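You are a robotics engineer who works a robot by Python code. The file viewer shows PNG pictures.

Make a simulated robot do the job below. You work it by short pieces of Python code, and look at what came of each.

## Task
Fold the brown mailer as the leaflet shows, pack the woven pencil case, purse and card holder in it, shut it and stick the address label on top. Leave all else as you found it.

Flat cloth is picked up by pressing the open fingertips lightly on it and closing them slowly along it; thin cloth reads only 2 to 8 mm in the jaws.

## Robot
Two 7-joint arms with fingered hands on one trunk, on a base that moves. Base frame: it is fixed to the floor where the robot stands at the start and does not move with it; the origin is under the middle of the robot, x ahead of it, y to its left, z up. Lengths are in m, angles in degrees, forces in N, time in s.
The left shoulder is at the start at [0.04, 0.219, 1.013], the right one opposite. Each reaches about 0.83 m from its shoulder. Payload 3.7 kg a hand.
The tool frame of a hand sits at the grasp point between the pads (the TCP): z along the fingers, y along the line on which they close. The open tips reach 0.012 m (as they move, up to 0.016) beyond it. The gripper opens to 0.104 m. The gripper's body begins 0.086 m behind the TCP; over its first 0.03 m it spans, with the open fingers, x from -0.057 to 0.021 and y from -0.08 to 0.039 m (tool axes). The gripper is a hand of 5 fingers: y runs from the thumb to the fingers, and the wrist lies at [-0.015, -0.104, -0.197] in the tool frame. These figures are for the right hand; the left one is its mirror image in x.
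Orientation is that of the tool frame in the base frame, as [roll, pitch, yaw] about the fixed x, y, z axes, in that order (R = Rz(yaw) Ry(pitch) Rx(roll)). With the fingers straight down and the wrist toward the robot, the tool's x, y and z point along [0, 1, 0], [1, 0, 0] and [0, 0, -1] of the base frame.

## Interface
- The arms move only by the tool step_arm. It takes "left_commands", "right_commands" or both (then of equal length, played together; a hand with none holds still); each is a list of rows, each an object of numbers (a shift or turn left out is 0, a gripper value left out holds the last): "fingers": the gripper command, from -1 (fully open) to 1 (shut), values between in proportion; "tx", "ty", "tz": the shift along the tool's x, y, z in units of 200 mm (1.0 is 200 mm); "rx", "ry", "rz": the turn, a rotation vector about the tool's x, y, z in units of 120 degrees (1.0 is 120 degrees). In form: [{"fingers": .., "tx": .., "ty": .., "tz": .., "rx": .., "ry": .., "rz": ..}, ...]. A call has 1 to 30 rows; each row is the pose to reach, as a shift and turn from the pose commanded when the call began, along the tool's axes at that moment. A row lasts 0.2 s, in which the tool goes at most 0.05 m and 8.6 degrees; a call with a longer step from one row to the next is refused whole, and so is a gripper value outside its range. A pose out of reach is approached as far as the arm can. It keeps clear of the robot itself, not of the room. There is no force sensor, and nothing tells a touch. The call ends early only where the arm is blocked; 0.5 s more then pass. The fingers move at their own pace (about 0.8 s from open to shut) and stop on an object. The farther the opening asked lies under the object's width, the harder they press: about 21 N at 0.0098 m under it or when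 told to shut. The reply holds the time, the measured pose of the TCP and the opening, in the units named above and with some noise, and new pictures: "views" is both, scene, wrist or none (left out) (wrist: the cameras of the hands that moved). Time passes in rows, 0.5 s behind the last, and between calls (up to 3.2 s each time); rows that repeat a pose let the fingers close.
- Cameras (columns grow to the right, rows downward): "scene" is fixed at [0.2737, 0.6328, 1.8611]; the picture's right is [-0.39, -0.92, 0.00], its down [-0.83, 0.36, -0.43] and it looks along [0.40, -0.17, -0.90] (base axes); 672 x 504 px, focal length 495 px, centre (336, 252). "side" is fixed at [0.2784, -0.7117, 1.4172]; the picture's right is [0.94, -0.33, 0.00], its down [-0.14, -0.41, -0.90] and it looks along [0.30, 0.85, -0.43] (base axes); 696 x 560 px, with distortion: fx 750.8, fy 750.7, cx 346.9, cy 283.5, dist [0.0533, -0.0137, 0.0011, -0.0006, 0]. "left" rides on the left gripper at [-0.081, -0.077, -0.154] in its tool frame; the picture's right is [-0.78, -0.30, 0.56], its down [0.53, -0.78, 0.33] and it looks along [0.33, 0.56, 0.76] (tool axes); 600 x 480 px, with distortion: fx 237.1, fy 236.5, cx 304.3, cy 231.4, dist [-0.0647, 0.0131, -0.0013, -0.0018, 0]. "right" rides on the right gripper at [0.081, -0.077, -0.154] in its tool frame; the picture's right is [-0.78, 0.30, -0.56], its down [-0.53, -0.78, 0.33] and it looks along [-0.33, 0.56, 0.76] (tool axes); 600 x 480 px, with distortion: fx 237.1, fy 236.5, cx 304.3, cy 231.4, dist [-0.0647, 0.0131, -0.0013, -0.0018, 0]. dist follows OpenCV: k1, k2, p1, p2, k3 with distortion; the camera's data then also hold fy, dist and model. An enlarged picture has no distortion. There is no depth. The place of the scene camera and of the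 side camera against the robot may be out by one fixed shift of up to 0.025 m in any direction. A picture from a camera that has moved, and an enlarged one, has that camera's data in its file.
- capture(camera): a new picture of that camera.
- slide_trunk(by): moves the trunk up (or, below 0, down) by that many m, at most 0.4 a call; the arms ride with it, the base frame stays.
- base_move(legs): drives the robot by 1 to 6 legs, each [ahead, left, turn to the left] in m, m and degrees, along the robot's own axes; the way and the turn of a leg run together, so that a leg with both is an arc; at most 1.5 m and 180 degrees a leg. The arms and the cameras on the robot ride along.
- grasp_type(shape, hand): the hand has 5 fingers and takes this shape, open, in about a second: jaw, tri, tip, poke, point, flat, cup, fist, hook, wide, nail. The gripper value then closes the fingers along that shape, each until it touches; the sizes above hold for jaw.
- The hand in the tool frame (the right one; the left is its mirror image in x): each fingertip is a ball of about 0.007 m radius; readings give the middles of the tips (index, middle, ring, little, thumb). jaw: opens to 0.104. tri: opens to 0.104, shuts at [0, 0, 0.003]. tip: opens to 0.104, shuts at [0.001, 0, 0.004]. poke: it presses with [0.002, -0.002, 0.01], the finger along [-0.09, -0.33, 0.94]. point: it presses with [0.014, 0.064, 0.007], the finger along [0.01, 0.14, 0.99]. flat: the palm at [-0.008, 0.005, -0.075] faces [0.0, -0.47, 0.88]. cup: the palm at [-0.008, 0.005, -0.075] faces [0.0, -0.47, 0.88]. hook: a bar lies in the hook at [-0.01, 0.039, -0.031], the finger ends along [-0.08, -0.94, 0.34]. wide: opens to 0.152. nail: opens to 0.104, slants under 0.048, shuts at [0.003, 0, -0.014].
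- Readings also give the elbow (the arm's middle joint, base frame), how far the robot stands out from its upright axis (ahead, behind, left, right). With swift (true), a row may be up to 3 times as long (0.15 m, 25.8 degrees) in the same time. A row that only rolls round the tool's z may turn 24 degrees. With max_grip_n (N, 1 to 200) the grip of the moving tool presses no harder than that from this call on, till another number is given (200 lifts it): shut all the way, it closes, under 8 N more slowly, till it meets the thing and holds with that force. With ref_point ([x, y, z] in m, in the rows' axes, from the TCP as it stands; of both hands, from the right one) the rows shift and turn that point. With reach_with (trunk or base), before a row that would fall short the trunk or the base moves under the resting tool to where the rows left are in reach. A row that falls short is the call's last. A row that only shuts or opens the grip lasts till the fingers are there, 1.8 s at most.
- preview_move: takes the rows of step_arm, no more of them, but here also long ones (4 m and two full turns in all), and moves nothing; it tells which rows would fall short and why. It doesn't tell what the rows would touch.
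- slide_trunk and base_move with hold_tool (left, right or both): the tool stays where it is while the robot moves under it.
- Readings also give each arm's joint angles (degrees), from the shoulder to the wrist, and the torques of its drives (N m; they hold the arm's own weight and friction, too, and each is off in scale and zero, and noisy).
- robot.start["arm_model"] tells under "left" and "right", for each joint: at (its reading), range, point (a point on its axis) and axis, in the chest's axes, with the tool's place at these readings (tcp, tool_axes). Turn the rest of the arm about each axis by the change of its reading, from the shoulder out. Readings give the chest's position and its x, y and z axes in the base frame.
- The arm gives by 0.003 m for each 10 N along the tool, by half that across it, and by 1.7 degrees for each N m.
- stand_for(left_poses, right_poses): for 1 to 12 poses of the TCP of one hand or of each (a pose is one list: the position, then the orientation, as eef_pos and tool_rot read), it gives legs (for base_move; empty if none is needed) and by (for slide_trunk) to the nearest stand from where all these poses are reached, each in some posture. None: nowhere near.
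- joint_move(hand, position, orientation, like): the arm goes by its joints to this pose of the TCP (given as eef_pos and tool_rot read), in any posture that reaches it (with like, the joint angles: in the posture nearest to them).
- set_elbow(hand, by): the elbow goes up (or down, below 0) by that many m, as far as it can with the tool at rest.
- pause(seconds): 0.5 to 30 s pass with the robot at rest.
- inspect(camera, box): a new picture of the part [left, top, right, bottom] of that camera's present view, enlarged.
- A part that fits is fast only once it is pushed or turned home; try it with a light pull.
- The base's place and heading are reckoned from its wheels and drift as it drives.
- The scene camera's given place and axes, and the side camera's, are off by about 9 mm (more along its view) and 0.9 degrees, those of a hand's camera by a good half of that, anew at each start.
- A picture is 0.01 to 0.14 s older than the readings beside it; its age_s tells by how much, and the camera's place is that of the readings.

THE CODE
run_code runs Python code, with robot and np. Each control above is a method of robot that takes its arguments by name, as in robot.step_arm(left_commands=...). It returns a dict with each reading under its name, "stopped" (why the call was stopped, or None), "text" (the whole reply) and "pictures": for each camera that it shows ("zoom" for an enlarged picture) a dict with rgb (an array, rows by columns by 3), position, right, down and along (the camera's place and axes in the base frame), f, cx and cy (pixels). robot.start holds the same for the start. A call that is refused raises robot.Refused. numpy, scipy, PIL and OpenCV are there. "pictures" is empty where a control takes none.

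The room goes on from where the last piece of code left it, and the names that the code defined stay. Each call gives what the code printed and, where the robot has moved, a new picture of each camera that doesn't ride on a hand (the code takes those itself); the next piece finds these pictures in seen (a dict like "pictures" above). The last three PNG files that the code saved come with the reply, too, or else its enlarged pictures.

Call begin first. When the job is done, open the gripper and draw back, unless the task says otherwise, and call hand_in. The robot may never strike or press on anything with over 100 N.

Request:
begin()

```text
The code runs in /workdir/runs/start0.
t: 0.0
left_eef_pos: [0.2914, 0.4085, 1.0539]
left_tool_rot: [179.9, 0.0, 90.0]
left_grip_width: 0.1035
left_shape: jaw
left_fingertips: [[-0.0064, 0.0584, 0.0026], [0.0107, 0.0586, 0.0046], [0.028, 0.06, 0.0001], [0.0427, 0.0568, -0.0187], [-0.0004, -0.0593, 0.0027]]
left_joint angles: [54.0, 113.3, -12.0, 118.8, 112.4, -84.8, 21.8]
left_joint torques: [1.86, 6.06, 4.63, -2.9, -0.33, 0.8, 0.0]
left_elbow: [-0.0444, 0.5151, 1.1016]
right_eef_pos: [0.4242, 0.0165, 1.0324]
right_tool_rot: [-179.9, 0.1, 90.0]
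right_grip_width: 0.1037
right_shape: jaw
right_fingertips: [[0.0057, 0.0571, 0.0034], [-0.0111, 0.0592, 0.0036], [-0.0277, 0.0584, -0.0005], [-0.0441, 0.0568, -0.0188], [-0.0003, -0.0585, 0.0012]]
right_joint angles: [118.5, 15.8, -79.4, 101.7, -96.5, 99.6, -95.4]
right_joint torques: [12.36, 1.33, 5.89, -1.85, -0.77, -0.14, 0.11]
right_elbow: [0.3115, -0.2877, 1.1635]
trunk travel left (down, up): [-0.25, 0.221]
robot x, y, heading: [0.0031, -0.0023, 0.1]
stands out: [0.501, 0.42, 0.588, 0.343]
chest position: [0.0007, 0.0026, 1.0115]
chest axes: [[1.0, 0.0, -0.0001], [0.0, 1.0, -0.0019], [0.0001, 0.0019, 1.0]]
at 0 s; pictures: scene, side
```

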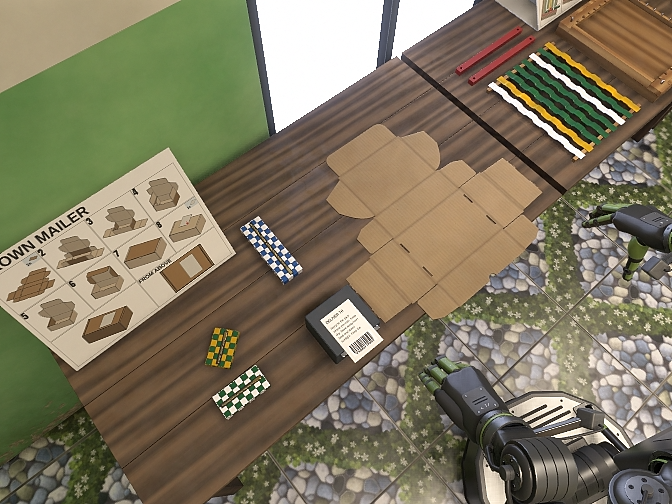

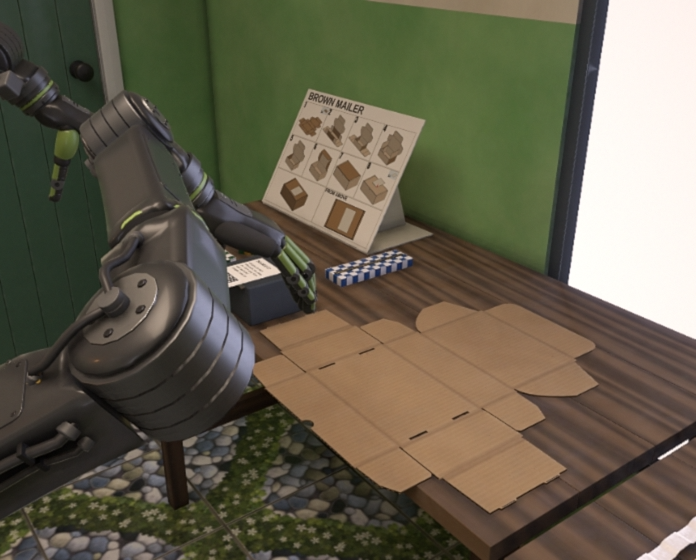

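```python
from PIL import Image
import json
print(robot.start.keys())
for k,v in robot.start.items():
    if k not in('pictures','text'): print(k, v)
print({k:{a:b for a,b in v.items() if a!='rgb'} for k,v in robot.start['pictures'].items()})
r=robot.inspect(camera='scene',box=[0,140,250,380])
Image.fromarray(r['pictures']['zoom']['rgb']).save('a.png')
r=robot.inspect(camera='side',box=[255,80,435,260])
Image.fromarray(r['pictures']['zoom']['rgb']).save('b.png')
r=robot.inspect(camera='scene',box=[300,110,560,370])
Image.fromarray(r['pictures']['zoom']['rgb']).save('c.png')
print(r['text'])
```

```text
dict_keys(['stopped', 'text', 't', 'left_eef_pos', 'left_tool_rot', 'left_grip_width', 'left_shape', 'left_fingertips', 'left_joint angles', 'left_joint torques', 'left_elbow', 'right_eef_pos', 'right_tool_rot', 'right_grip_width', 'right_shape', 'right_fingertips', 'right_joint angles', 'right_joint torques', 'right_elbow', 'trunk travel left (down, up)', 'robot x, y, heading', 'stands out', 'chest position', 'chest axes', 'pictures', 'arm_model'])
stopped None
t 0.0
left_eef_pos [0.2914, 0.4085, 1.0539]
left_tool_rot [179.9, 0.0, 90.0]
left_grip_width 0.1035
left_shape jaw
left_fingertips [[-0.0064, 0.0584, 0.0026], [0.0107, 0.0586, 0.0046], [0.028, 0.06, 0.0001], [0.0427, 0.0568, -0.0187], [-0.0004, -0.0593, 0.0027]]
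left_joint angles [54.0, 113.3, -12.0, 118.8, 112.4, -84.8, 21.8]
left_joint torques [1.86, 6.06, 4.63, -2.9, -0.33, 0.8, 0.0]
left_elbow [-0.0444, 0.5151, 1.1016]
right_eef_pos [0.4242, 0.0165, 1.0324]
right_tool_rot [-179.9, 0.1, 90.0]
right_grip_width 0.1037
right_shape jaw
right_fingertips [[0.0057, 0.0571, 0.0034], [-0.0111, 0.0592, 0.0036], [-0.0277, 0.0584, -0.0005], [-0.0441, 0.0568, -0.0188], [-0.0003, -0.0585, 0.0012]]
right_joint angles [118.5, 15.8, -79.4, 101.7, -96.5, 99.6, -95.4]
right_joint torques [12.36, 1.33, 5.89, -1.85, -0.77, -0.14, 0.11]
right_elbow [0.3115, -0.2877, 1.1635]
trunk travel left (down, up) [-0.25, 0.221]
robot x, y, heading [0.0031, -0.0023, 0.1]
stands out [0.501, 0.42, 0.588, 0.343]
chest position [0.0007, 0.0026, 1.0115]
chest axes [[1.0, 0.0, -0.0001], [0.0, 1.0, -0.0019], [0.0001, 0.0019, 1.0]]
arm_model {'left': {'at': [53.97, 113.25, -12.0, 118.77, 112.41, -84.76, 21.8], 'range': [[-66.0, 170.0], [-23.0, 147.0], [-147.0, 147.0], [2.0, 144.0], [-164.0, 164.0], [-115.0, 115.0], [-172.0, 172.0]], 'point': [[0.0399, 0.1487, 0.0009], [0.0399, 0.2173, 0.001], [0.0096, 0.3046, 0.0233], [-0.0467, 0.5102, 0.0888], [0.029, 0.4923, 0.1446], [0.187, 0.4184, 0.2407], [0.2201, 0.4185, 0.1967]], 'axis': [[0.0, -1.0, -0.0019], [0.5882, -0.0015, 0.8087], [0.3193, -0.9183, -0.2339], [0.6045, 0.3875, -0.696], [-0.7934, 0.3712, -0.4824], [-0.2965, -0.9278, -0.2263], [-0.6019, -0.0024, 0.7986]], 'slides': [False, False, False, False, False, False, False], 'tcp': [0.2915, 0.404, 0.0434], 'tool_axes': [[-0.0001, 1.0, 0.003], [1.0, 0.0001, 0.0001], [0.0001, 0.003, -1.0]]}, 'right': {'at': [118.46, 15.83, -79.42, 101.72, -96.46, 99.63, -95.39], 'range': [[-66.0, 170.0], [-23.0, 147.0], [-147.0, 147.0], [2.0, 144.0], [-164.0, 164.0], [-115.0, 115.0], [-172.0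, 172.0]], 'point': [[0.0399, -0.1525, 0.0003], [0.0399, -0.221, 0.0002], [0.1204, -0.2471, 0.0438], [0.3112, -0.2889, 0.1513], [0.3259, -0.1985, 0.1794], [0.3205, -0.0032, 0.2176], [0.3536, -0.0031, 0.1737]], 'axis': [[0.0, -1.0, -0.0019], [0.4766, 0.0016, -0.8791], [0.8458, -0.2736, 0.4581], [-0.5126, -0.1783, 0.8399], [-0.0267, 0.981, 0.1919], [-0.7951, 0.0956, -0.5989], [0.6018, 0.0021, -0.7987]], 'slides': [False, False, False, False, False, False, False], 'tcp': [0.425, 0.0124, 0.0204], 'tool_axes': [[0.0, 1.0, 0.0027], [1.0, 0.0, 0.0], [0.0, 0.0027, -1.0]]}}
{'scene': {'position': array([0.2737, 0.6328, 1.8611]), 'right': array([-0.3946, -0.9189,  0.    ]), 'down': array([-0.8291,  0.3561, -0.4311]), 'along': array([ 0.3961, -0.1701, -0.9023]), 'f': 494.9, 'cx': 336.0, 'cy': 252.0, 'age_s': 0.089}, 'right': {'position': array([0.3479, 0.097 , 1.1876]), 'right': array([ 0.2971, -0.7756,  0.557 ]), 'down': array([-0.7764, -0.5358, -0.332 ]), 'along': array([ 0.5559, -0.3339, -0.7613]), 'f': 237.1, 'cx': 304.3, 'cy': 231.4, 'fy': 236.5, 'dist': array([-0.0647,  0.0131, -0.0013, -0.0018,  0.    ]), 'model': 'radial', 'age_s': 0.044}, 'left': {'position': array([0.2156, 0.3261, 1.2079]), 'right': array([-0.2955, -0.7769, -0.5559]), 'down': array([-0.777 ,  0.534 , -0.3333]), 'along': array([ 0.5558,  0.3335, -0.7615]), 'f': 237.1, 'cx': 304.3, 'cy': 231.4, 'fy': 236.5, 'dist': array([-0.0647,  0.0131, -0.0013, -0.0018,  0.    ]), 'model': 'radial', 'age_s': 0.024}, 'side': {'position': array([ 0.2784, -0.7117,  1.4172]), 'right': array([ 0.9431, -0.3325,  0.    ]), 'down': array([-0.1429, -0.4053, -0.9029]), 'along': array([ 0.3002,  0.8516, -0.4298]), 'f': 750.8, 'cx': 346.9, 'cy': 283.5, 'fy': 750.7, 'dist': array([ 0.0533, -0.0137,  0.0011, -0.0006,  0.    ]), 'model':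 'radial', 'age_s': 0.078}}
1.94 times; it has an f, cx and cy of its own
at 0 s; pictures: a.png, b.png, c.png
```

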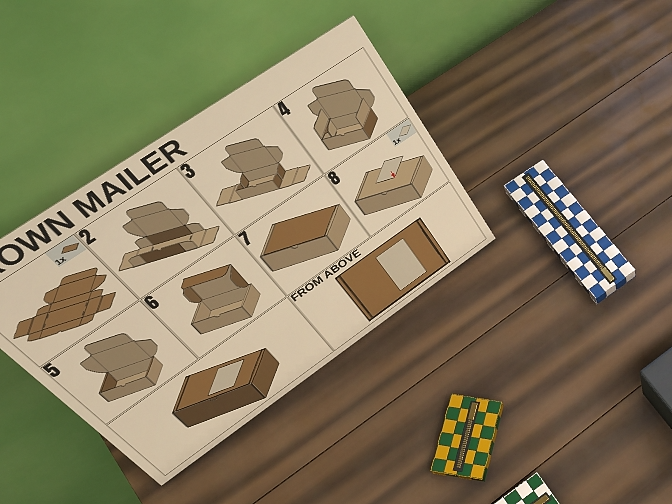

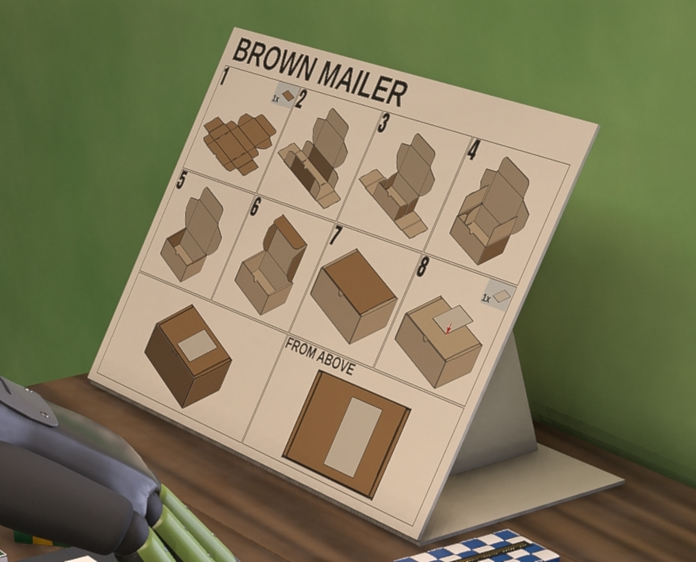

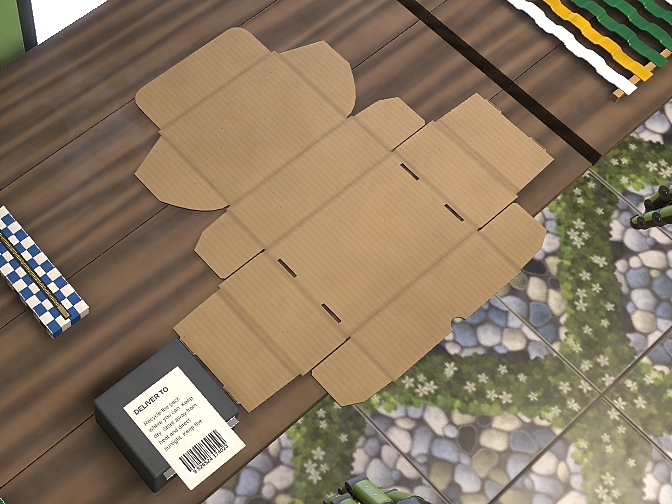

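```python
def zoom(cam,box,name=None):
    r=robot.inspect(camera=cam,box=[int(b) for b in box])
    p=r['pictures']['zoom']
    if name: Image.fromarray(p['rgb']).save(name)
    return p
zoom('side',[295,100,365,170],'a.png')
zoom('side',[340,105,415,180],'b.png')
zoom('side',[275,130,365,200],'c.png')
```

```text
at 0 s; pictures: a.png, b.png, c.png
```

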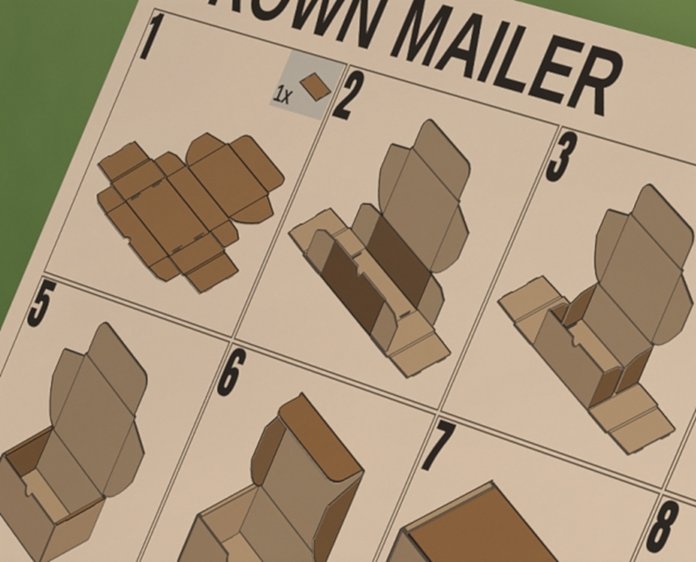

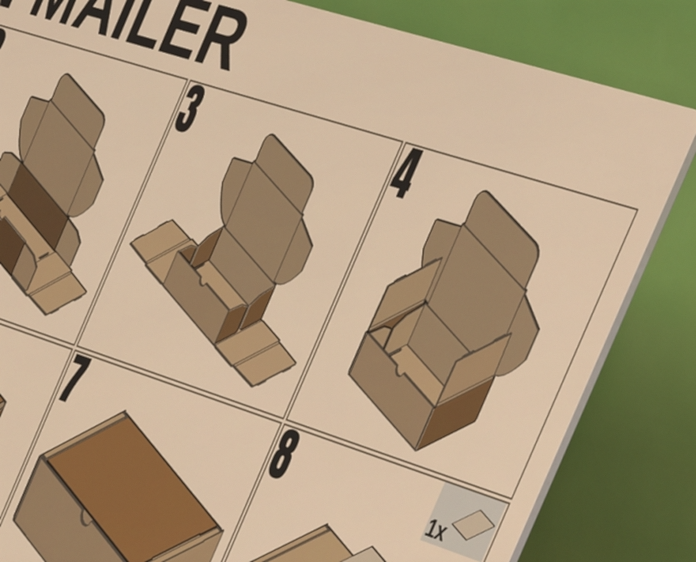

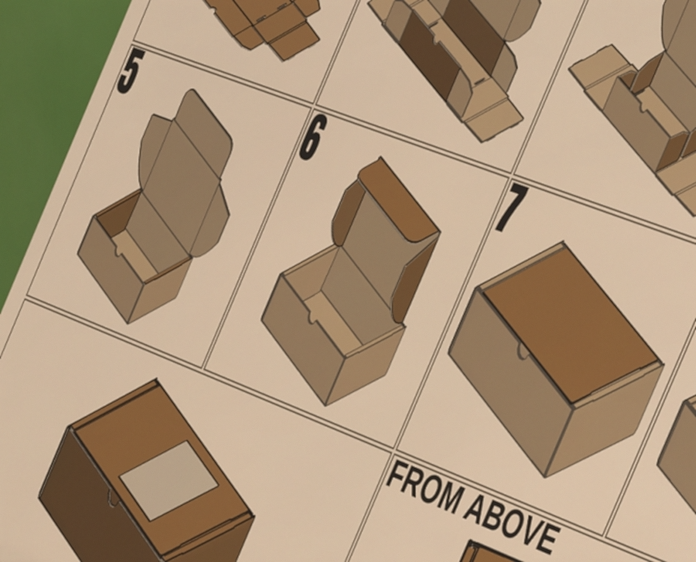

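```python
zoom('scene',[0,225,112,310],'a.png')
zoom('scene',[95,170,207,255],'b.png')
zoom('scene',[30,250,142,345],'c.png')
```

```text
at 0 s; pictures: a.png, b.png, c.png
```

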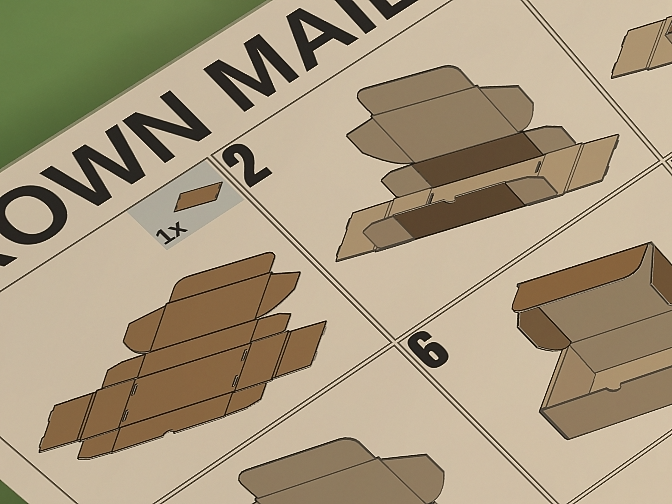

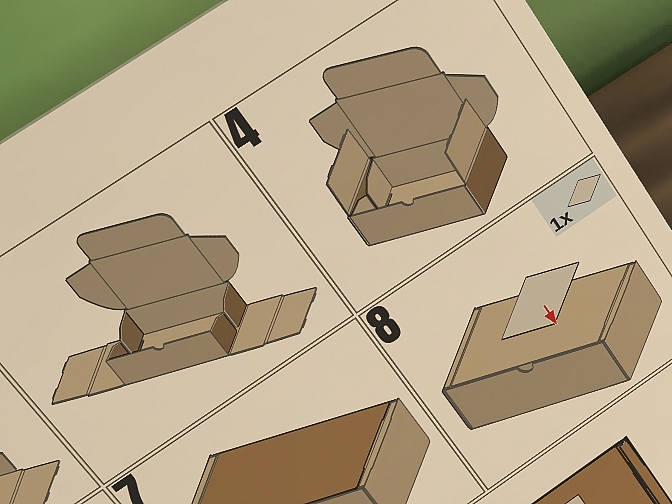

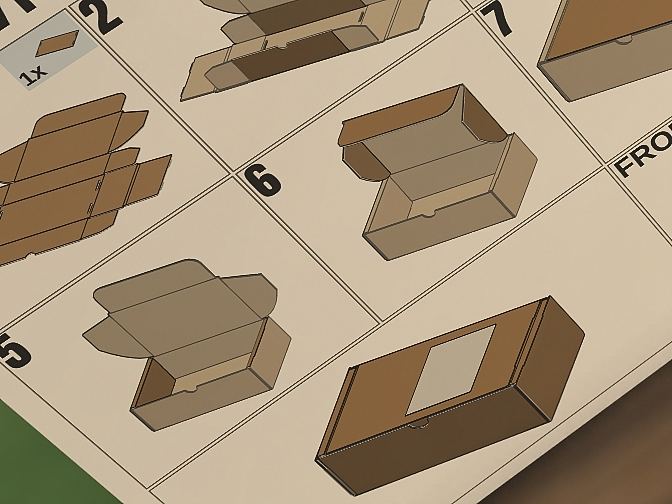

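```python
import cv2
L0=robot.capture(camera='left')['pictures']['left']; R0=robot.capture(camera='right')['pictures']['right']
Image.fromarray(np.hstack([L0['rgb'],R0['rgb']])).save('a.png')
S1=zoom('side',[240,280,620,560],'b.png')
S2=zoom('side',[200,220,340,335],'c.png')
print({a:b for a,b in S1.items() if a!='rgb'}, S1['rgb'].shape)
```

```text
{'position': array([ 0.2784, -0.7117,  1.4172]), 'right': array([ 0.9431, -0.3325,  0.    ]), 'down': array([-0.1429, -0.4053, -0.9029]), 'along': array([ 0.3002,  0.8516, -0.4298]), 'f': 1381.8, 'cx': 196.3, 'cy': 38.8, 'age_s': 0.078} (562, 696, 3)
at 0 s; pictures: a.png, b.png, c.png
```

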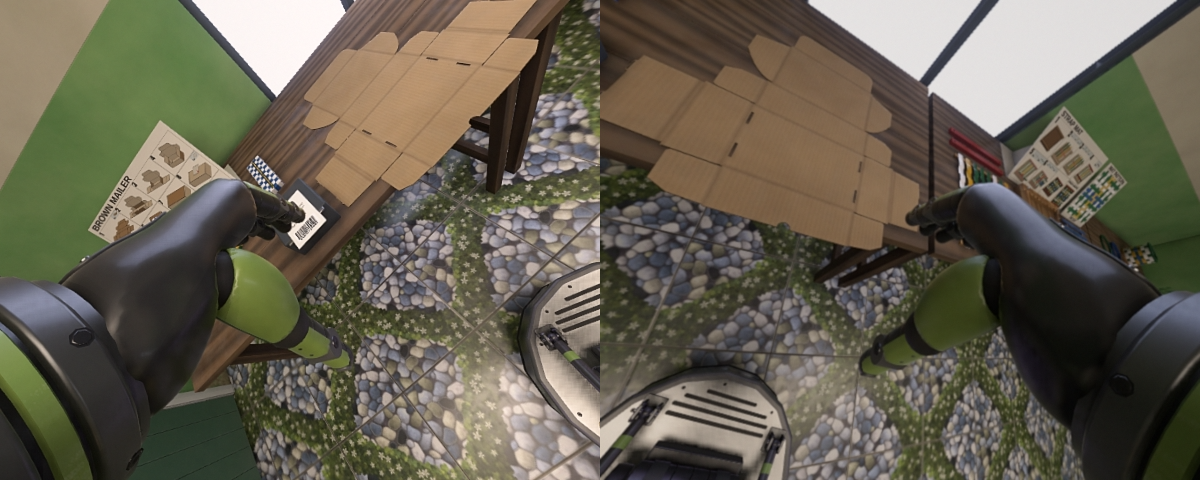

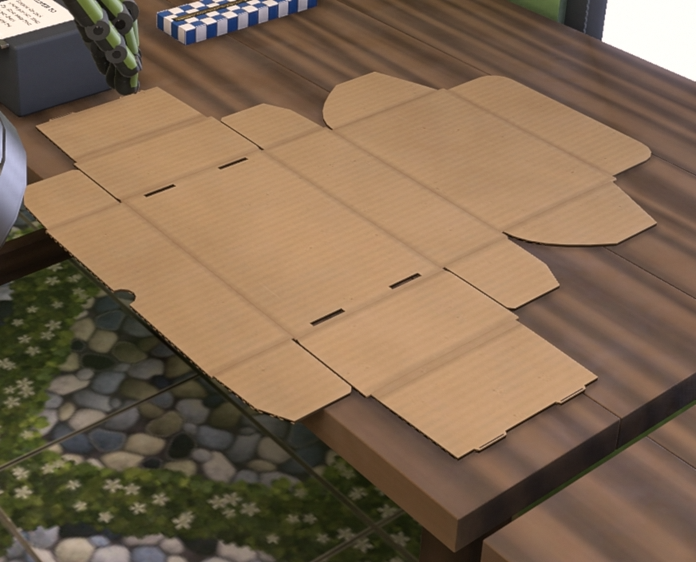

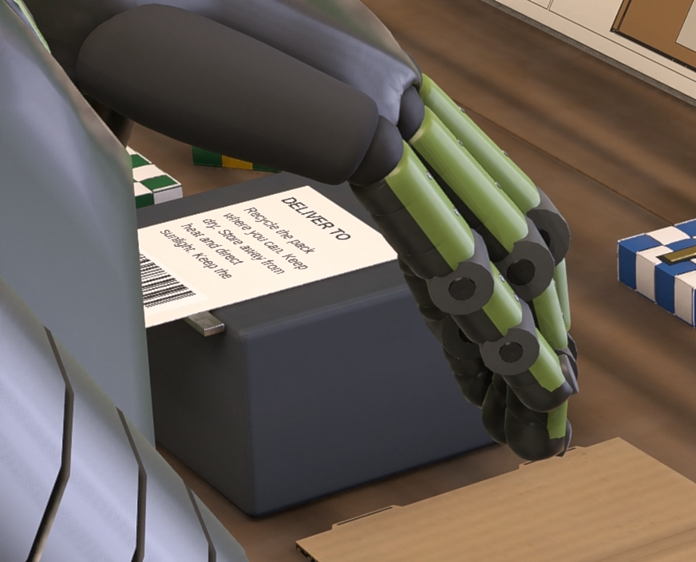

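```python
def ray(p,u,v):
    if 'dist' in p and p.get('dist') is not None:
        K=np.array([[p['f'],0,p['cx']],[0,p.get('fy',p['f']),p['cy']],[0,0,1]])
        xy=cv2.undistortPoints(np.array([[[u,v]]],float),K,np.array(p['dist']))[0,0]
    else: xy=[(u-p['cx'])/p['f'],(v-p['cy'])/p['f']]
    d=np.array(p['right'])*xy[0]+np.array(p['down'])*xy[1]+np.array(p['along'])
    return np.array(p['position']),d/np.linalg.norm(d)
def onz(p,u,v,z):
    o,d=ray(p,u,v); return o+d*(z-o[2])/d[2]
def tri(*obs):
    A=np.zeros((3,3));b=np.zeros(3);rs=[ray(*o) for o in obs]
    for o,d in rs:
        M=np.eye(3)-np.outer(d,d);A+=M;b+=M@o
    x=np.linalg.solve(A,b)
    return x,[round(float(np.linalg.norm(np.cross(x-o,d))),4) for o,d in rs]
def proj(p,X):
    X=np.atleast_2d(X)-np.array(p['position'])
    c=np.stack([X@np.array(p['right']),X@np.array(p['down']),X@np.array(p['along'])],1)
    if 'dist' in p and p.get('dist') is not None:
        K=np.array([[p['f'],0,p['cx']],[0,p.get('fy',p['f']),p['cy']],[0,0,1]])
        return cv2.projectPoints(c,np.zeros(3),np.zeros(3),K,np.array(p['dist']))[0][:,0]
    return np.stack([c[:,0]/c[:,2]*p['f']+p['cx'],c[:,1]/c[:,2]*p['f']+p['cy']],1)
np.set_printoptions(precision=4,suppress=True)
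C1=zoom('scene',[300,110,560,370])
L1=zoom('left',[290,0,550,208],'a.png')
R1=zoom('right',[0,20,330,284],'b.png')
Image.fromarray(C1['rgb']).save('c.png')
```

```text
at 0 s; pictures: a.png, b.png, c.png
```

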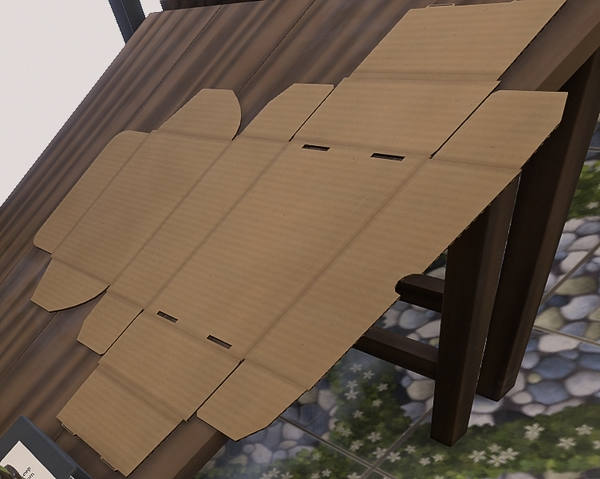

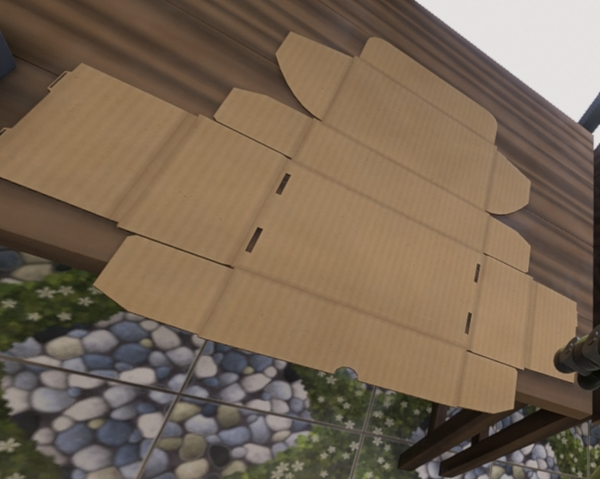

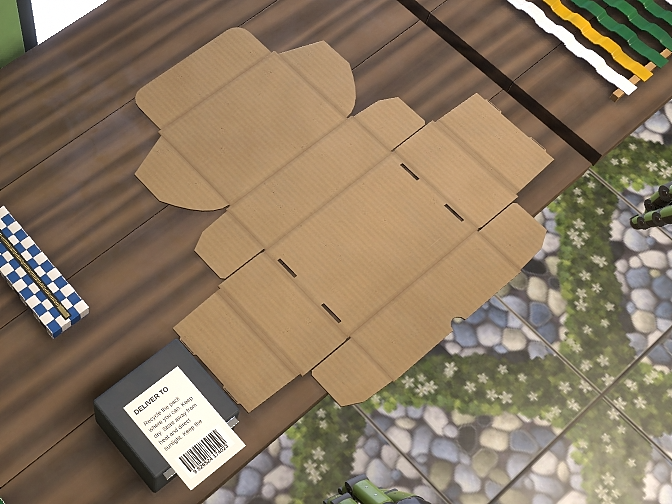

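```python
pts={'LF':[(C1,331,313),(S1,160,190),(L1,219,342),(R1,254,240)],
'LB':[(C1,287,268),(S1,233,163),(L1,167,317),(R1,283,184)],
'RF':[(C1,454,213),(S1,327,317),(L1,388,156.5),(R1,468.5,323)],
'RB':[(C1,409.5,171.5),(S1,405,281),(L1,316,148),(R1,477,273)]}
for k,o in pts.items():
    print(k,tri(*o),'hand',tri(*o[2:]),'fixed',tri(*o[:2]))
```

```text
LF (array([0.5903, 0.2558, 0.7889]), [0.0214, 0.0038, 0.0105, 0.0132]) hand (array([0.5653, 0.2527, 0.8083]), [0.0011, 0.0011]) fixed (array([0.5986, 0.2568, 0.7932]), [0.0122, 0.0122])
LB (array([0.6662, 0.2784, 0.7877]), [0.0211, 0.0041, 0.011, 0.0137]) hand (array([0.6354, 0.2738, 0.8087]), [0.0011, 0.0011]) fixed (array([0.6737, 0.2789, 0.7934]), [0.0121, 0.0121])
RF (array([0.6537, 0.046 , 0.7867]), [0.0198, 0.0049, 0.0111, 0.0109]) hand (array([0.6242, 0.0542, 0.8087]), [0.0016, 0.0016]) fixed (array([0.6608, 0.0484, 0.7913]), [0.0117, 0.0117])
RB (array([0.7303, 0.0683, 0.7855]), [0.02, 0.0053, 0.0118, 0.0117]) hand (array([0.6934, 0.0761, 0.8093]), [0.0016, 0.0016]) fixed (array([0.7367, 0.0704, 0.7917]), [0.0117, 0.0117])
at 0 s; pictures: none, as the robot has not moved
```

```python
from scipy.spatial.transform import Rotation as Rot
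from scipy.optimize import least_squares
def topview(p,z,x0,x1,y0,y1,res=0.001,grid=0.05):
    xs=np.arange(x1,x0,-res); ys=np.arange(y1,y0,-res)
    Y,X=np.meshgrid(ys,xs)
    uv=proj(p,np.stack([X.ravel(),Y.ravel(),np.full(X.size,z)],1)).reshape(X.shape+(2,)).astype(np.float32)
    im=cv2.remap(np.ascontiguousarray(p['rgb']),uv[...,0],uv[...,1],cv2.INTER_CUBIC)
    if grid:
        for x in np.arange(np.ceil(x0/grid)*grid,x1,grid):
            r=int(round((x1-x)/res)); cv2.line(im,(0,r),(12,r),(255,255,0),1); cv2.putText(im,'%.2f'%x,(14,r+4),0,0.35,(255,255,0),1)
            for y in np.arange(np.ceil(y0/grid)*grid,y1,grid):
                c=int(round((y1-y)/res)); cv2.circle(im,(c,r),1,(0,255,255),-1)
        for y in np.arange(np.ceil(y0/grid)*grid,y1,grid):
            c=int(round((y1-y)/res)); cv2.line(im,(c,0),(c,12),(255,255,0),1); cv2.putText(im,'%.2f'%y,(c-14,24),0,0.35,(255,255,0),1)
    return im
Image.fromarray(topview(R1,0.8087,0.4,1.0,-0.2,0.5,0.0008)).save('a.png')
Image.fromarray(topview(L1,0.8087,0.4,1.0,-0.2,0.5,0.0008)).save('b.png')
Image.fromarray(topview(C1,0.8087,0.4,1.05,-0.2,0.55,0.0008)).save('c.png')
```

```text
at 0 s; pictures: a.png, b.png, c.png
```

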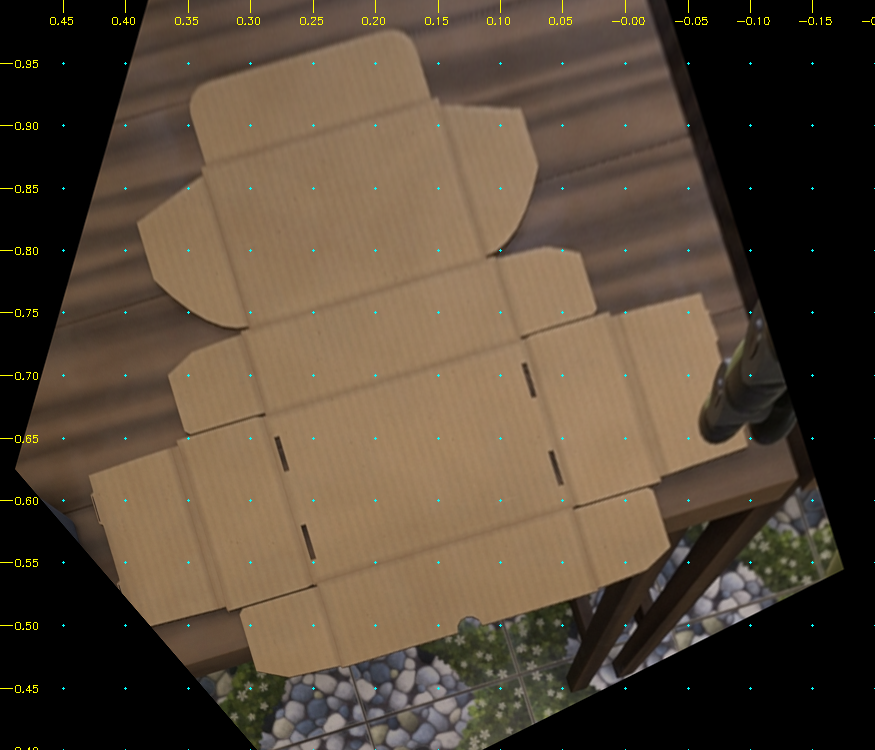

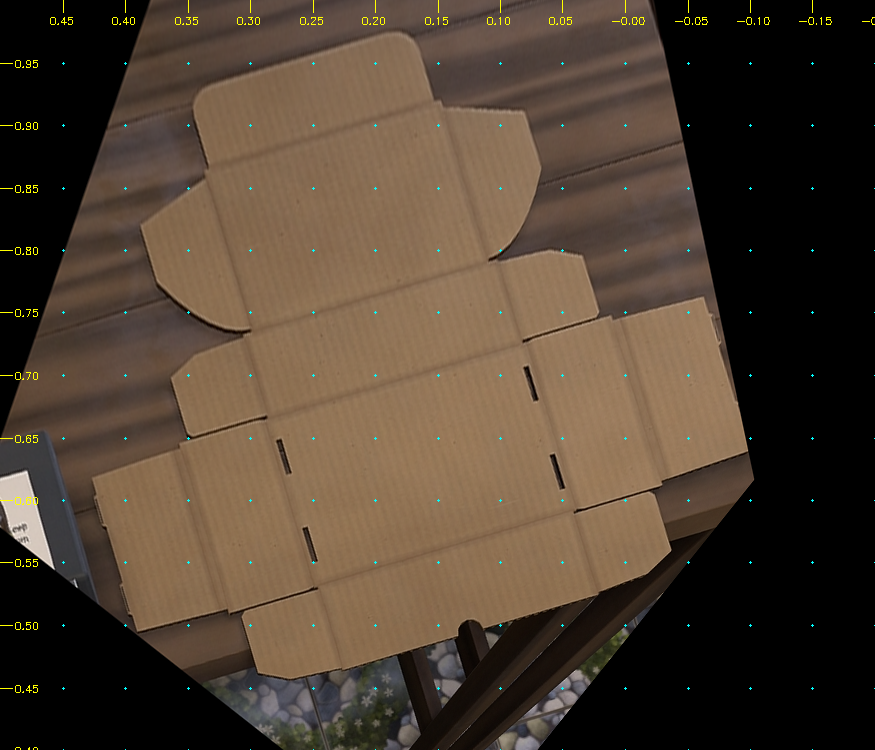

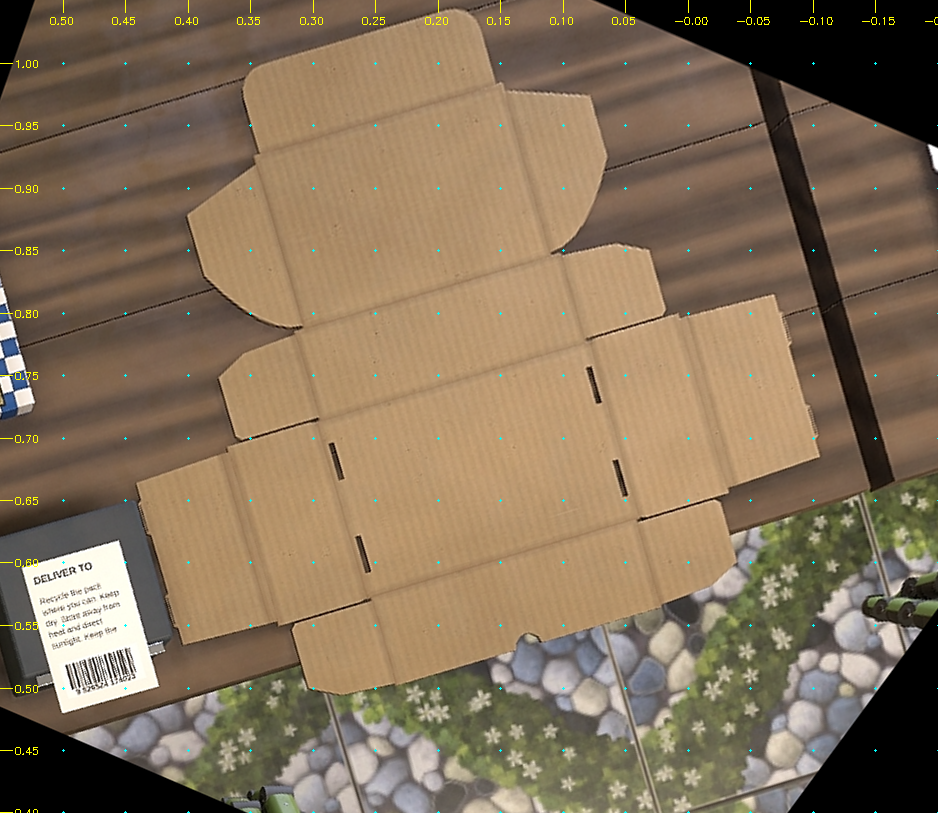

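```python
from scipy.spatial.transform import Slerp
TH=np.radians(16.5)
RW=Rot.from_euler('z',TH).as_matrix(); OW=np.array([0.63,0.164,0.806])
def w2b(p): return np.asarray(p,float)@RW.T+OW
def b2w(p): return (np.asarray(p,float)-OW)@RW
state={'last':robot.start}
CMD={}; GR={'left':-1.0,'right':-1.0}
def meas(h,r=None):
    r=r or state['last']
    return b2w(r[h+'_eef_pos']), RW.T@Rot.from_euler('xyz',r[h+'_tool_rot'],degrees=True).as_matrix()
def sync(r=None,hs=('left','right')):
    if r is not None: state['last']=r
    for h in hs: CMD[h]=meas(h)
sync()
def tips(h,r=None):
    r=r or state['last']; p,R=meas(h,r)
    return p+np.array(r[h+'_fingertips'])@R.T
R0w=np.array([[0,1,0],[1,0,0],[0,0,-1.]]).T
def rx(a): return Rot.from_euler('x',a,degrees=True).as_matrix()
def ry(a): return Rot.from_euler('y',a,degrees=True).as_matrix()
def rz(a): return Rot.from_euler('z',a,degrees=True).as_matrix()
def row(h,p,R,g=None):
    p0,Rc=CMD[h]
    t=Rc.T@(p-p0)/0.2; rv=np.degrees(Rot.from_matrix(Rc.T@R).as_rotvec())/120
    d=dict(tx=t[0],ty=t[1],tz=t[2],rx=rv[0],ry=rv[1],rz=rv[2])
    if g is not None: d['fingers']=g
    return {k:float(v) for k,v in d.items()}
def status(hs=('left','right')):
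    r=state['last']
    for h in hs:
        p,R=meas(h); pc,Rc=CMD[h]
        print(h,'W',p,'err mm',np.round((p-pc)*1000,1),'deg %.1f'%np.degrees(Rot.from_matrix(Rc.T@R).magnitude()),'w',r[h+'_grip_width'],'q',r[h+'_joint angles'],'elb',np.round(b2w(r[h+'_elbow']),2))
def play(left=None,right=None,quiet=False,**kw):
    # lists of (p,R,g)
    T={h:list(l) for h,l in (('left',left),('right',right)) if l}
    n=max(len(l) for l in T.values())
    for h in T: T[h]+= [T[h][-1]]*(n-len(T[h]))
    i=0
    while i<n:
        j=min(n,i+30)
        # keep total turn per call below 170 deg
        for k in range(i,j):
            if any(np.degrees(Rot.from_matrix(CMD[h][1].T@T[h][k][1]).magnitude())>150 for h in T): j=k;break
        a={h+'_commands':[row(h,*x) for x in T[h][i:j]] for h in T}
        r=robot.step_arm(**a,**kw); state['last']=r
        for h in T:
            CMD[h]=(np.array(T[h][j-1][0]),np.array(T[h][j-1][1]))
            for x in T[h][i:j]:
                if x[2] is not None: GR[h]=x[2]
        bad=r['stopped'] or any(np.linalg.norm(meas(h)[0]-CMD[h][0])>0.02 for h in T)
        if bad:
            print('STOPPED',r['stopped'], '|', r['text'][:400].split('t:')[0], '|', r['text'][-400:]); status(T.keys()); sync(hs=T.keys()); return False
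        i=j
    if not quiet: status(T.keys())
    return True
def line(p0,R0_,p1,R1_,g=None,v=0.02,w=7,ref=None):
    ref=np.zeros(3) if ref is None else np.asarray(ref)
    a=p0+R0_@ref;b=p1+R1_@ref
    ang=np.degrees(Rot.from_matrix(R0_.T@R1_).magnitude())
    n=int(max(1,np.ceil(max(np.linalg.norm(b-a),np.linalg.norm(p1-p0))/v),np.ceil(ang/w)))
    s=Slerp([0,1],Rot.from_matrix([R0_,R1_])); out=[]
    for k in range(1,n+1):
        R=s(k/n).as_matrix(); out.append((a+(b-a)*k/n-R@ref,R,g))
    return out
def path(h,wps,v=0.02,w=7,ref=None):
    # wps: (position of ref point, R or None, g or None)
    p,R=CMD[h]; out=[]; rf=np.zeros(3) if ref is None else np.asarray(ref)
    for wp in wps:
        R1_=R if len(wp)<2 or wp[1] is None else wp[1]
        g=wp[2] if len(wp)>2 else None
        p1=np.asarray(wp[0],float)-R1_@rf
        out+=line(p,R,p1,R1_,g,wp[3] if len(wp)>3 else v,w,rf); p,R=p1,R1_
    return out
def go(h,wps,v=0.02,w=7,ref=None,**kw):
    return play(**{h:path(h,wps,v,w,ref)},**kw)
def grip(h,g,n=1,**kw):
    return play(**{h:[(CMD[h][0],CMD[h][1],g)]*n},**kw)
def shape(h,s):
    r=robot.grasp_type(shape=s,hand=h); state['last']=r; GR[h]=-1; return r
r=robot.base_move(legs=[[0.16,0.03,0],[0,0,16.4]]); sync(r); print(r['text'])
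```

```text
t: 2.5
left_eef_pos: [0.3223, 0.5039, 1.0542]
left_tool_rot: [180.0, 0.1, 106.5]
left_grip_width: 0.1037
left_shape: jaw
left_fingertips: [[-0.0064, 0.0584, 0.0026], [0.0107, 0.0586, 0.0046], [0.028, 0.06, 0.0001], [0.0427, 0.0568, -0.0187], [-0.0004, -0.0593, 0.0027]]
left_joint angles: [54.1, 113.3, -12.1, 118.8, 112.5, -84.7, 21.8]
left_joint torques: [1.37, 5.88, 4.84, -3.2, -0.36, 0.68, -0.05]
left_elbow: [-0.0321, 0.507, 1.0996]
right_eef_pos: [0.5624, 0.1659, 1.0325]
right_tool_rot: [-179.9, 0.1, 106.6]
right_grip_width: 0.1037
right_shape: jaw
right_fingertips: [[0.0057, 0.0571, 0.0034], [-0.0111, 0.0592, 0.0036], [-0.0277, 0.0584, -0.0005], [-0.0441, 0.0568, -0.0188], [-0.0003, -0.0585, 0.0012]]
right_joint angles: [118.5, 15.9, -79.4, 101.8, -96.4, 99.7, -95.4]
right_joint torques: [12.17, 1.5, 5.83, -1.86, -0.76, -0.17, 0.17]
right_elbow: [0.5379, -0.157, 1.1647]
trunk travel left (down, up): [-0.25, 0.221]
robot x, y, heading: [0.1593, 0.032, 16.5]
stands out: [0.501, 0.419, 0.588, 0.343]
chest position: [0.1598, 0.0331, 1.0127]
chest axes: [[0.9586, 0.2847, -0.0004], [-0.2847, 0.9586, -0.0017], [-0.0001, 0.0018, 1.0]]
at 2 s; pictures: scene, side
```

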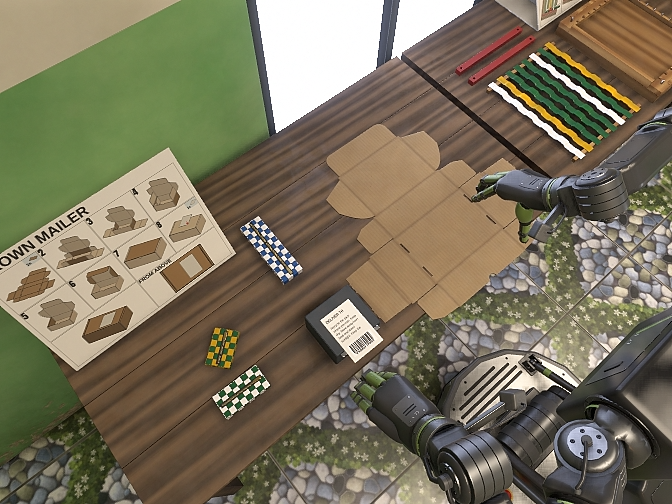

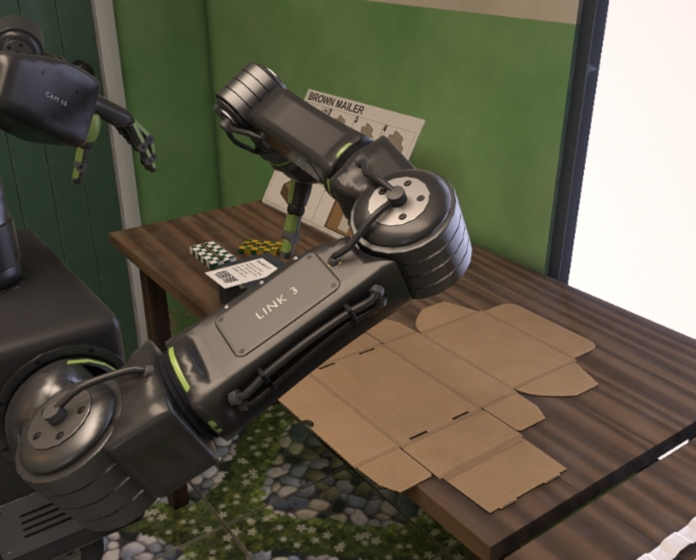

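```python
AM=robot.start['arm_model']
def fk_chest(h,q):
    m=AM[h]; R=np.eye(3); t=np.zeros(3); P=[]
    for i in range(7):
        a=np.array(m['axis'][i]);a/=np.linalg.norm(a); p=np.array(m['point'][i])
        P.append(R@p+t)
        Ri=Rot.from_rotvec(a*np.radians(q[i]-m['at'][i])).as_matrix()
        t=R@(p-Ri@p)+t; R=R@Ri
    return R@np.array(m['tcp'])+t, R@np.array(m['tool_axes']).T, np.array(P)
def chest():
    r=state['last']; return b2w(r['chest position']), RW.T@np.array(r['chest axes']).T
def fk(h,q,ch=None):
    c,Rc=ch or chest(); p,R,P=fk_chest(h,q); return c+Rc@p,Rc@R,c+P@Rc.T
def ik(h,p,R,q0=None,ch=None,wq=0.0005):
    q0=np.array(q0 if q0 is not None else state['last'][h+'_joint angles'],float)
    rg=np.array(AM[h]['range'])
    def f(q):
        pp,RR,_=fk(h,q,ch)
        return np.r_[(pp-p)*10,Rot.from_matrix(R.T@RR).as_rotvec(),(q-q0)*wq*0.1]
    s=least_squares(f,np.clip(q0,rg[:,0]+3,rg[:,1]-3),bounds=(rg[:,0]+2,rg[:,1]-2))
    e=f(s.x); return s.x,np.linalg.norm(e[:3])/10,np.degrees(np.linalg.norm(e[3:6]))
print(chest())
for h in ('left','right'):
    print(h,fk(h,state['last'][h+'_joint angles'])[0],meas(h)[0])
views=[]
def rawzoom_pts(cam,P,pad=10):
    p=robot.capture(camera=cam)['pictures'][cam]
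    uv=proj(p,w2b(P)); H,W=p['rgb'].shape[:2]
    b=[max(0,uv[:,0].min()-pad),max(0,uv[:,1].min()-pad),min(W,uv[:,0].max()+pad),min(H,uv[:,1].max()+pad)]
    return zoom(cam,b)
BL=np.array([[-0.145,0.17,0],[-0.145,-0.17,0],[0.07,0.26,0],[0.07,-0.26,0],[-0.07,0.26,0],[-0.07,-0.26,0],[0.35,0.1,0],[0.35,-0.1,0]])
def addview(h):
    z=rawzoom_pts(h,BL); views.append((h,z)); return z
play(left=path('left',[([-0.15,0.25,0.22],R0w)],v=0.03),right=path('right',[([-0.15,-0.25,0.22],R0w)],v=0.03))
a=addview('left');b=addview('right')
Image.fromarray(np.hstack([a['rgb'],b['rgb']])).save('a.png')
```

```text
(array([-0.488 ,  0.008 ,  0.2067]), array([[ 1.    , -0.0007,  0.0004],
       [ 0.0007,  1.    ,  0.0018],
       [-0.0004, -0.0017,  1.    ]]))
left [-0.197   0.4121  0.2494] [-0.1985  0.4133  0.2482]
right [-0.0634  0.0202  0.2271] [-0.0643  0.021   0.2265]
left W [-0.1508  0.2497  0.2214] err mm [-0.8 -0.3  1.4] deg 0.0 w 0.1037 q [11.8, 131.2, 23.3, 130.6, 115.2, -61.3, 51.7] elb [-0.48  0.46  0.42]
right W [-0.1519 -0.2519  0.2206] err mm [-1.9 -1.9  0.6] deg 0.2 w 0.1037 q [121.5, 70.4, -71.8, 130.4, -82.9, 101.1, -119.6] elb [-0.35 -0.5   0.28]
at 5 s; pictures: scene, side, a.png
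```

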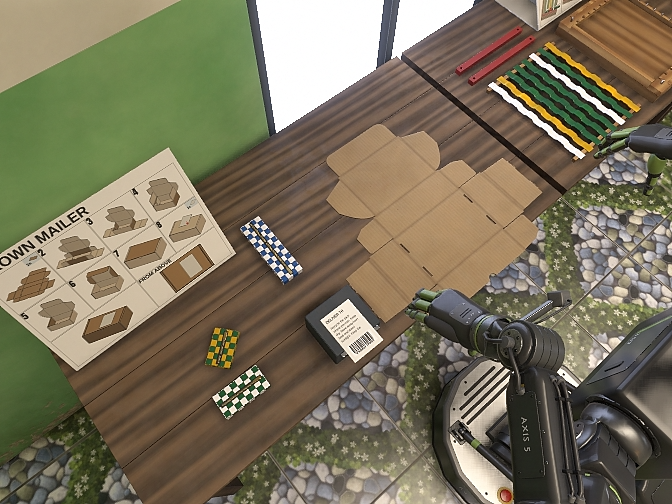

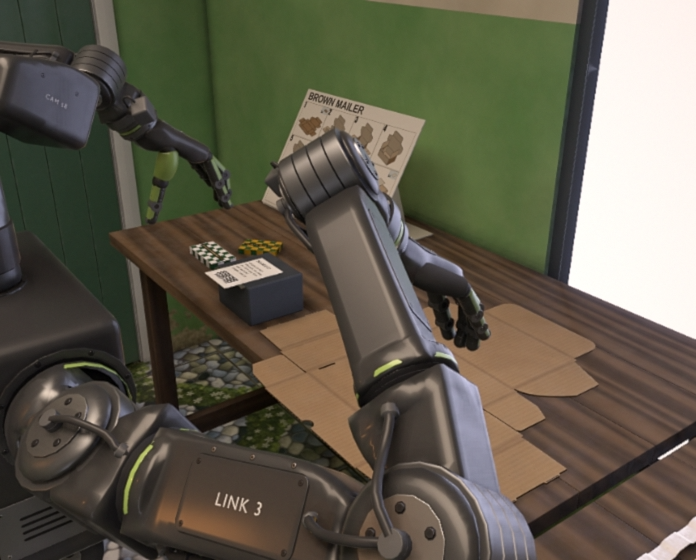

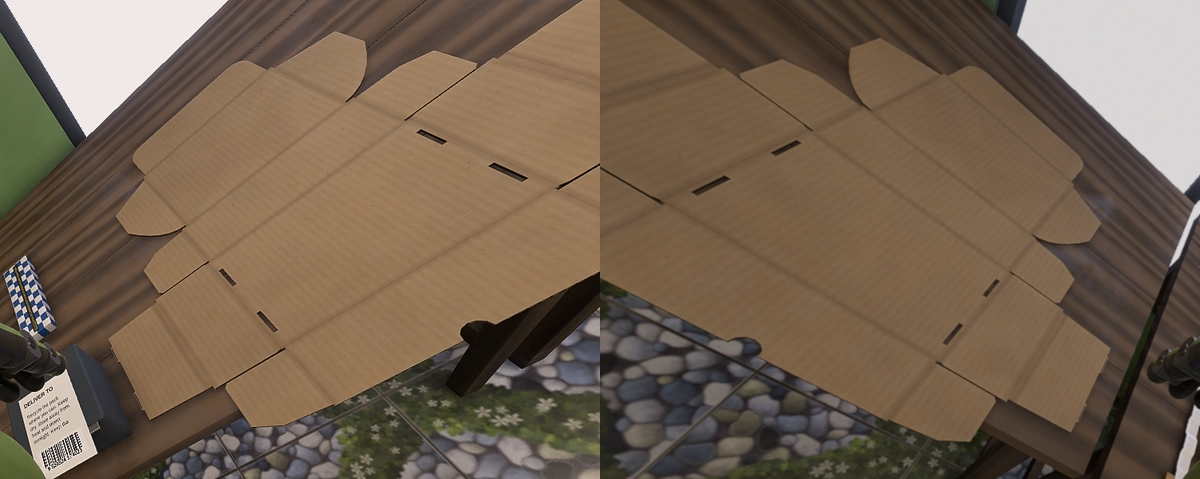

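```python
r=robot.slide_trunk(by=0.1); sync(r)
M=np.diag([1,-1,1.]); MX=np.diag([-1,1,1.])
def mir(p,R): return M@np.asarray(p,float), M@R@MX
poses=[([0.0,0.22,0.2],rz(-35)@R0w),([0.08,0.25,0.12],rz(-60)@R0w),([0.1,0.22,0.27],rz(10)@R0w),([-0.1,0.18,0.12],rz(5)@ry(-30)@R0w),([-0.05,0.25,0.2],rx(20)@R0w)]
ims=[]
for p,R in poses:
    pr,Rr=mir(p,R)
    ok=play(left=path('left',[(p,R)],v=0.03),right=path('right',[(pr,Rr)],v=0.03))
    robot.pause(seconds=0.5)
    a=addview('left');b=addview('right'); ims.append(np.hstack([a['rgb'],b['rgb']]))
    if not ok: break
Image.fromarray(np.vstack(ims[:3])).save('a.png')
Image.fromarray(np.vstack(ims[3:])).save('b.png')
```

```text
left W [-0.0008  0.2236  0.2024] err mm [-0.8  3.6  2.4] deg 0.2 w 0.1037 q [-36.2, 130.2, 36.0, 108.6, 114.6, -37.0, 6.1] elb [-0.31  0.46  0.47]
right W [ 0.0009 -0.2199  0.201 ] err mm [0.9 0.1 1. ] deg 0.2 w 0.1037 q [97.3, 62.9, -82.1, 108.2, -90.0, 66.2, -167.4] elb [-0.29 -0.49  0.33]
STOPPED None |  | nd 4.0 degrees)
left joints allow a turn about the tool's z of: [80.0, -100.0]
right joints allow a turn about the tool's z of: [350.0, 0.0]
trunk travel left (down, up): [-0.35, 0.121]
robot x, y, heading: [0.1593, 0.032, 16.5]
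stands out: [0.592, 0.373, 0.535, 0.561]
chest position: [0.1597, 0.0317, 1.1146]
chest axes: [[0.9587, 0.2843, -0.0012], [-0.2843, 0.9587, 0.0001], [0.0012, 0.0002, 1.0]]
left W [0.0201 0.2281 0.1839] err mm [-59.9 -21.9  63.9] deg 18.8 w 0.1037 q [-44.6, 129.3, 41.1, 102.2, 119.6, -38.1, -7.8] elb [-0.29  0.46  0.45]
right W [ 0.0094 -0.2244  0.1911] err mm [-70.6  25.6  71.1] deg 22.8 w 0.1037 q [91.1, 61.9, -76.1, 105.8, -90.3, 67.2, -172.2] elb [-0.29 -0.48  0.32]
Traceback (most recent call last):
  File "code10", line 14, in <module>
    Image.fromarray(np.vstack(ims[3:])).save('b.png')
                    ~~~~~~~~~^^^^^^^^^
ValueError: need at least one array to concatenate
at 11 s; pictures: scene, side, a.png
```

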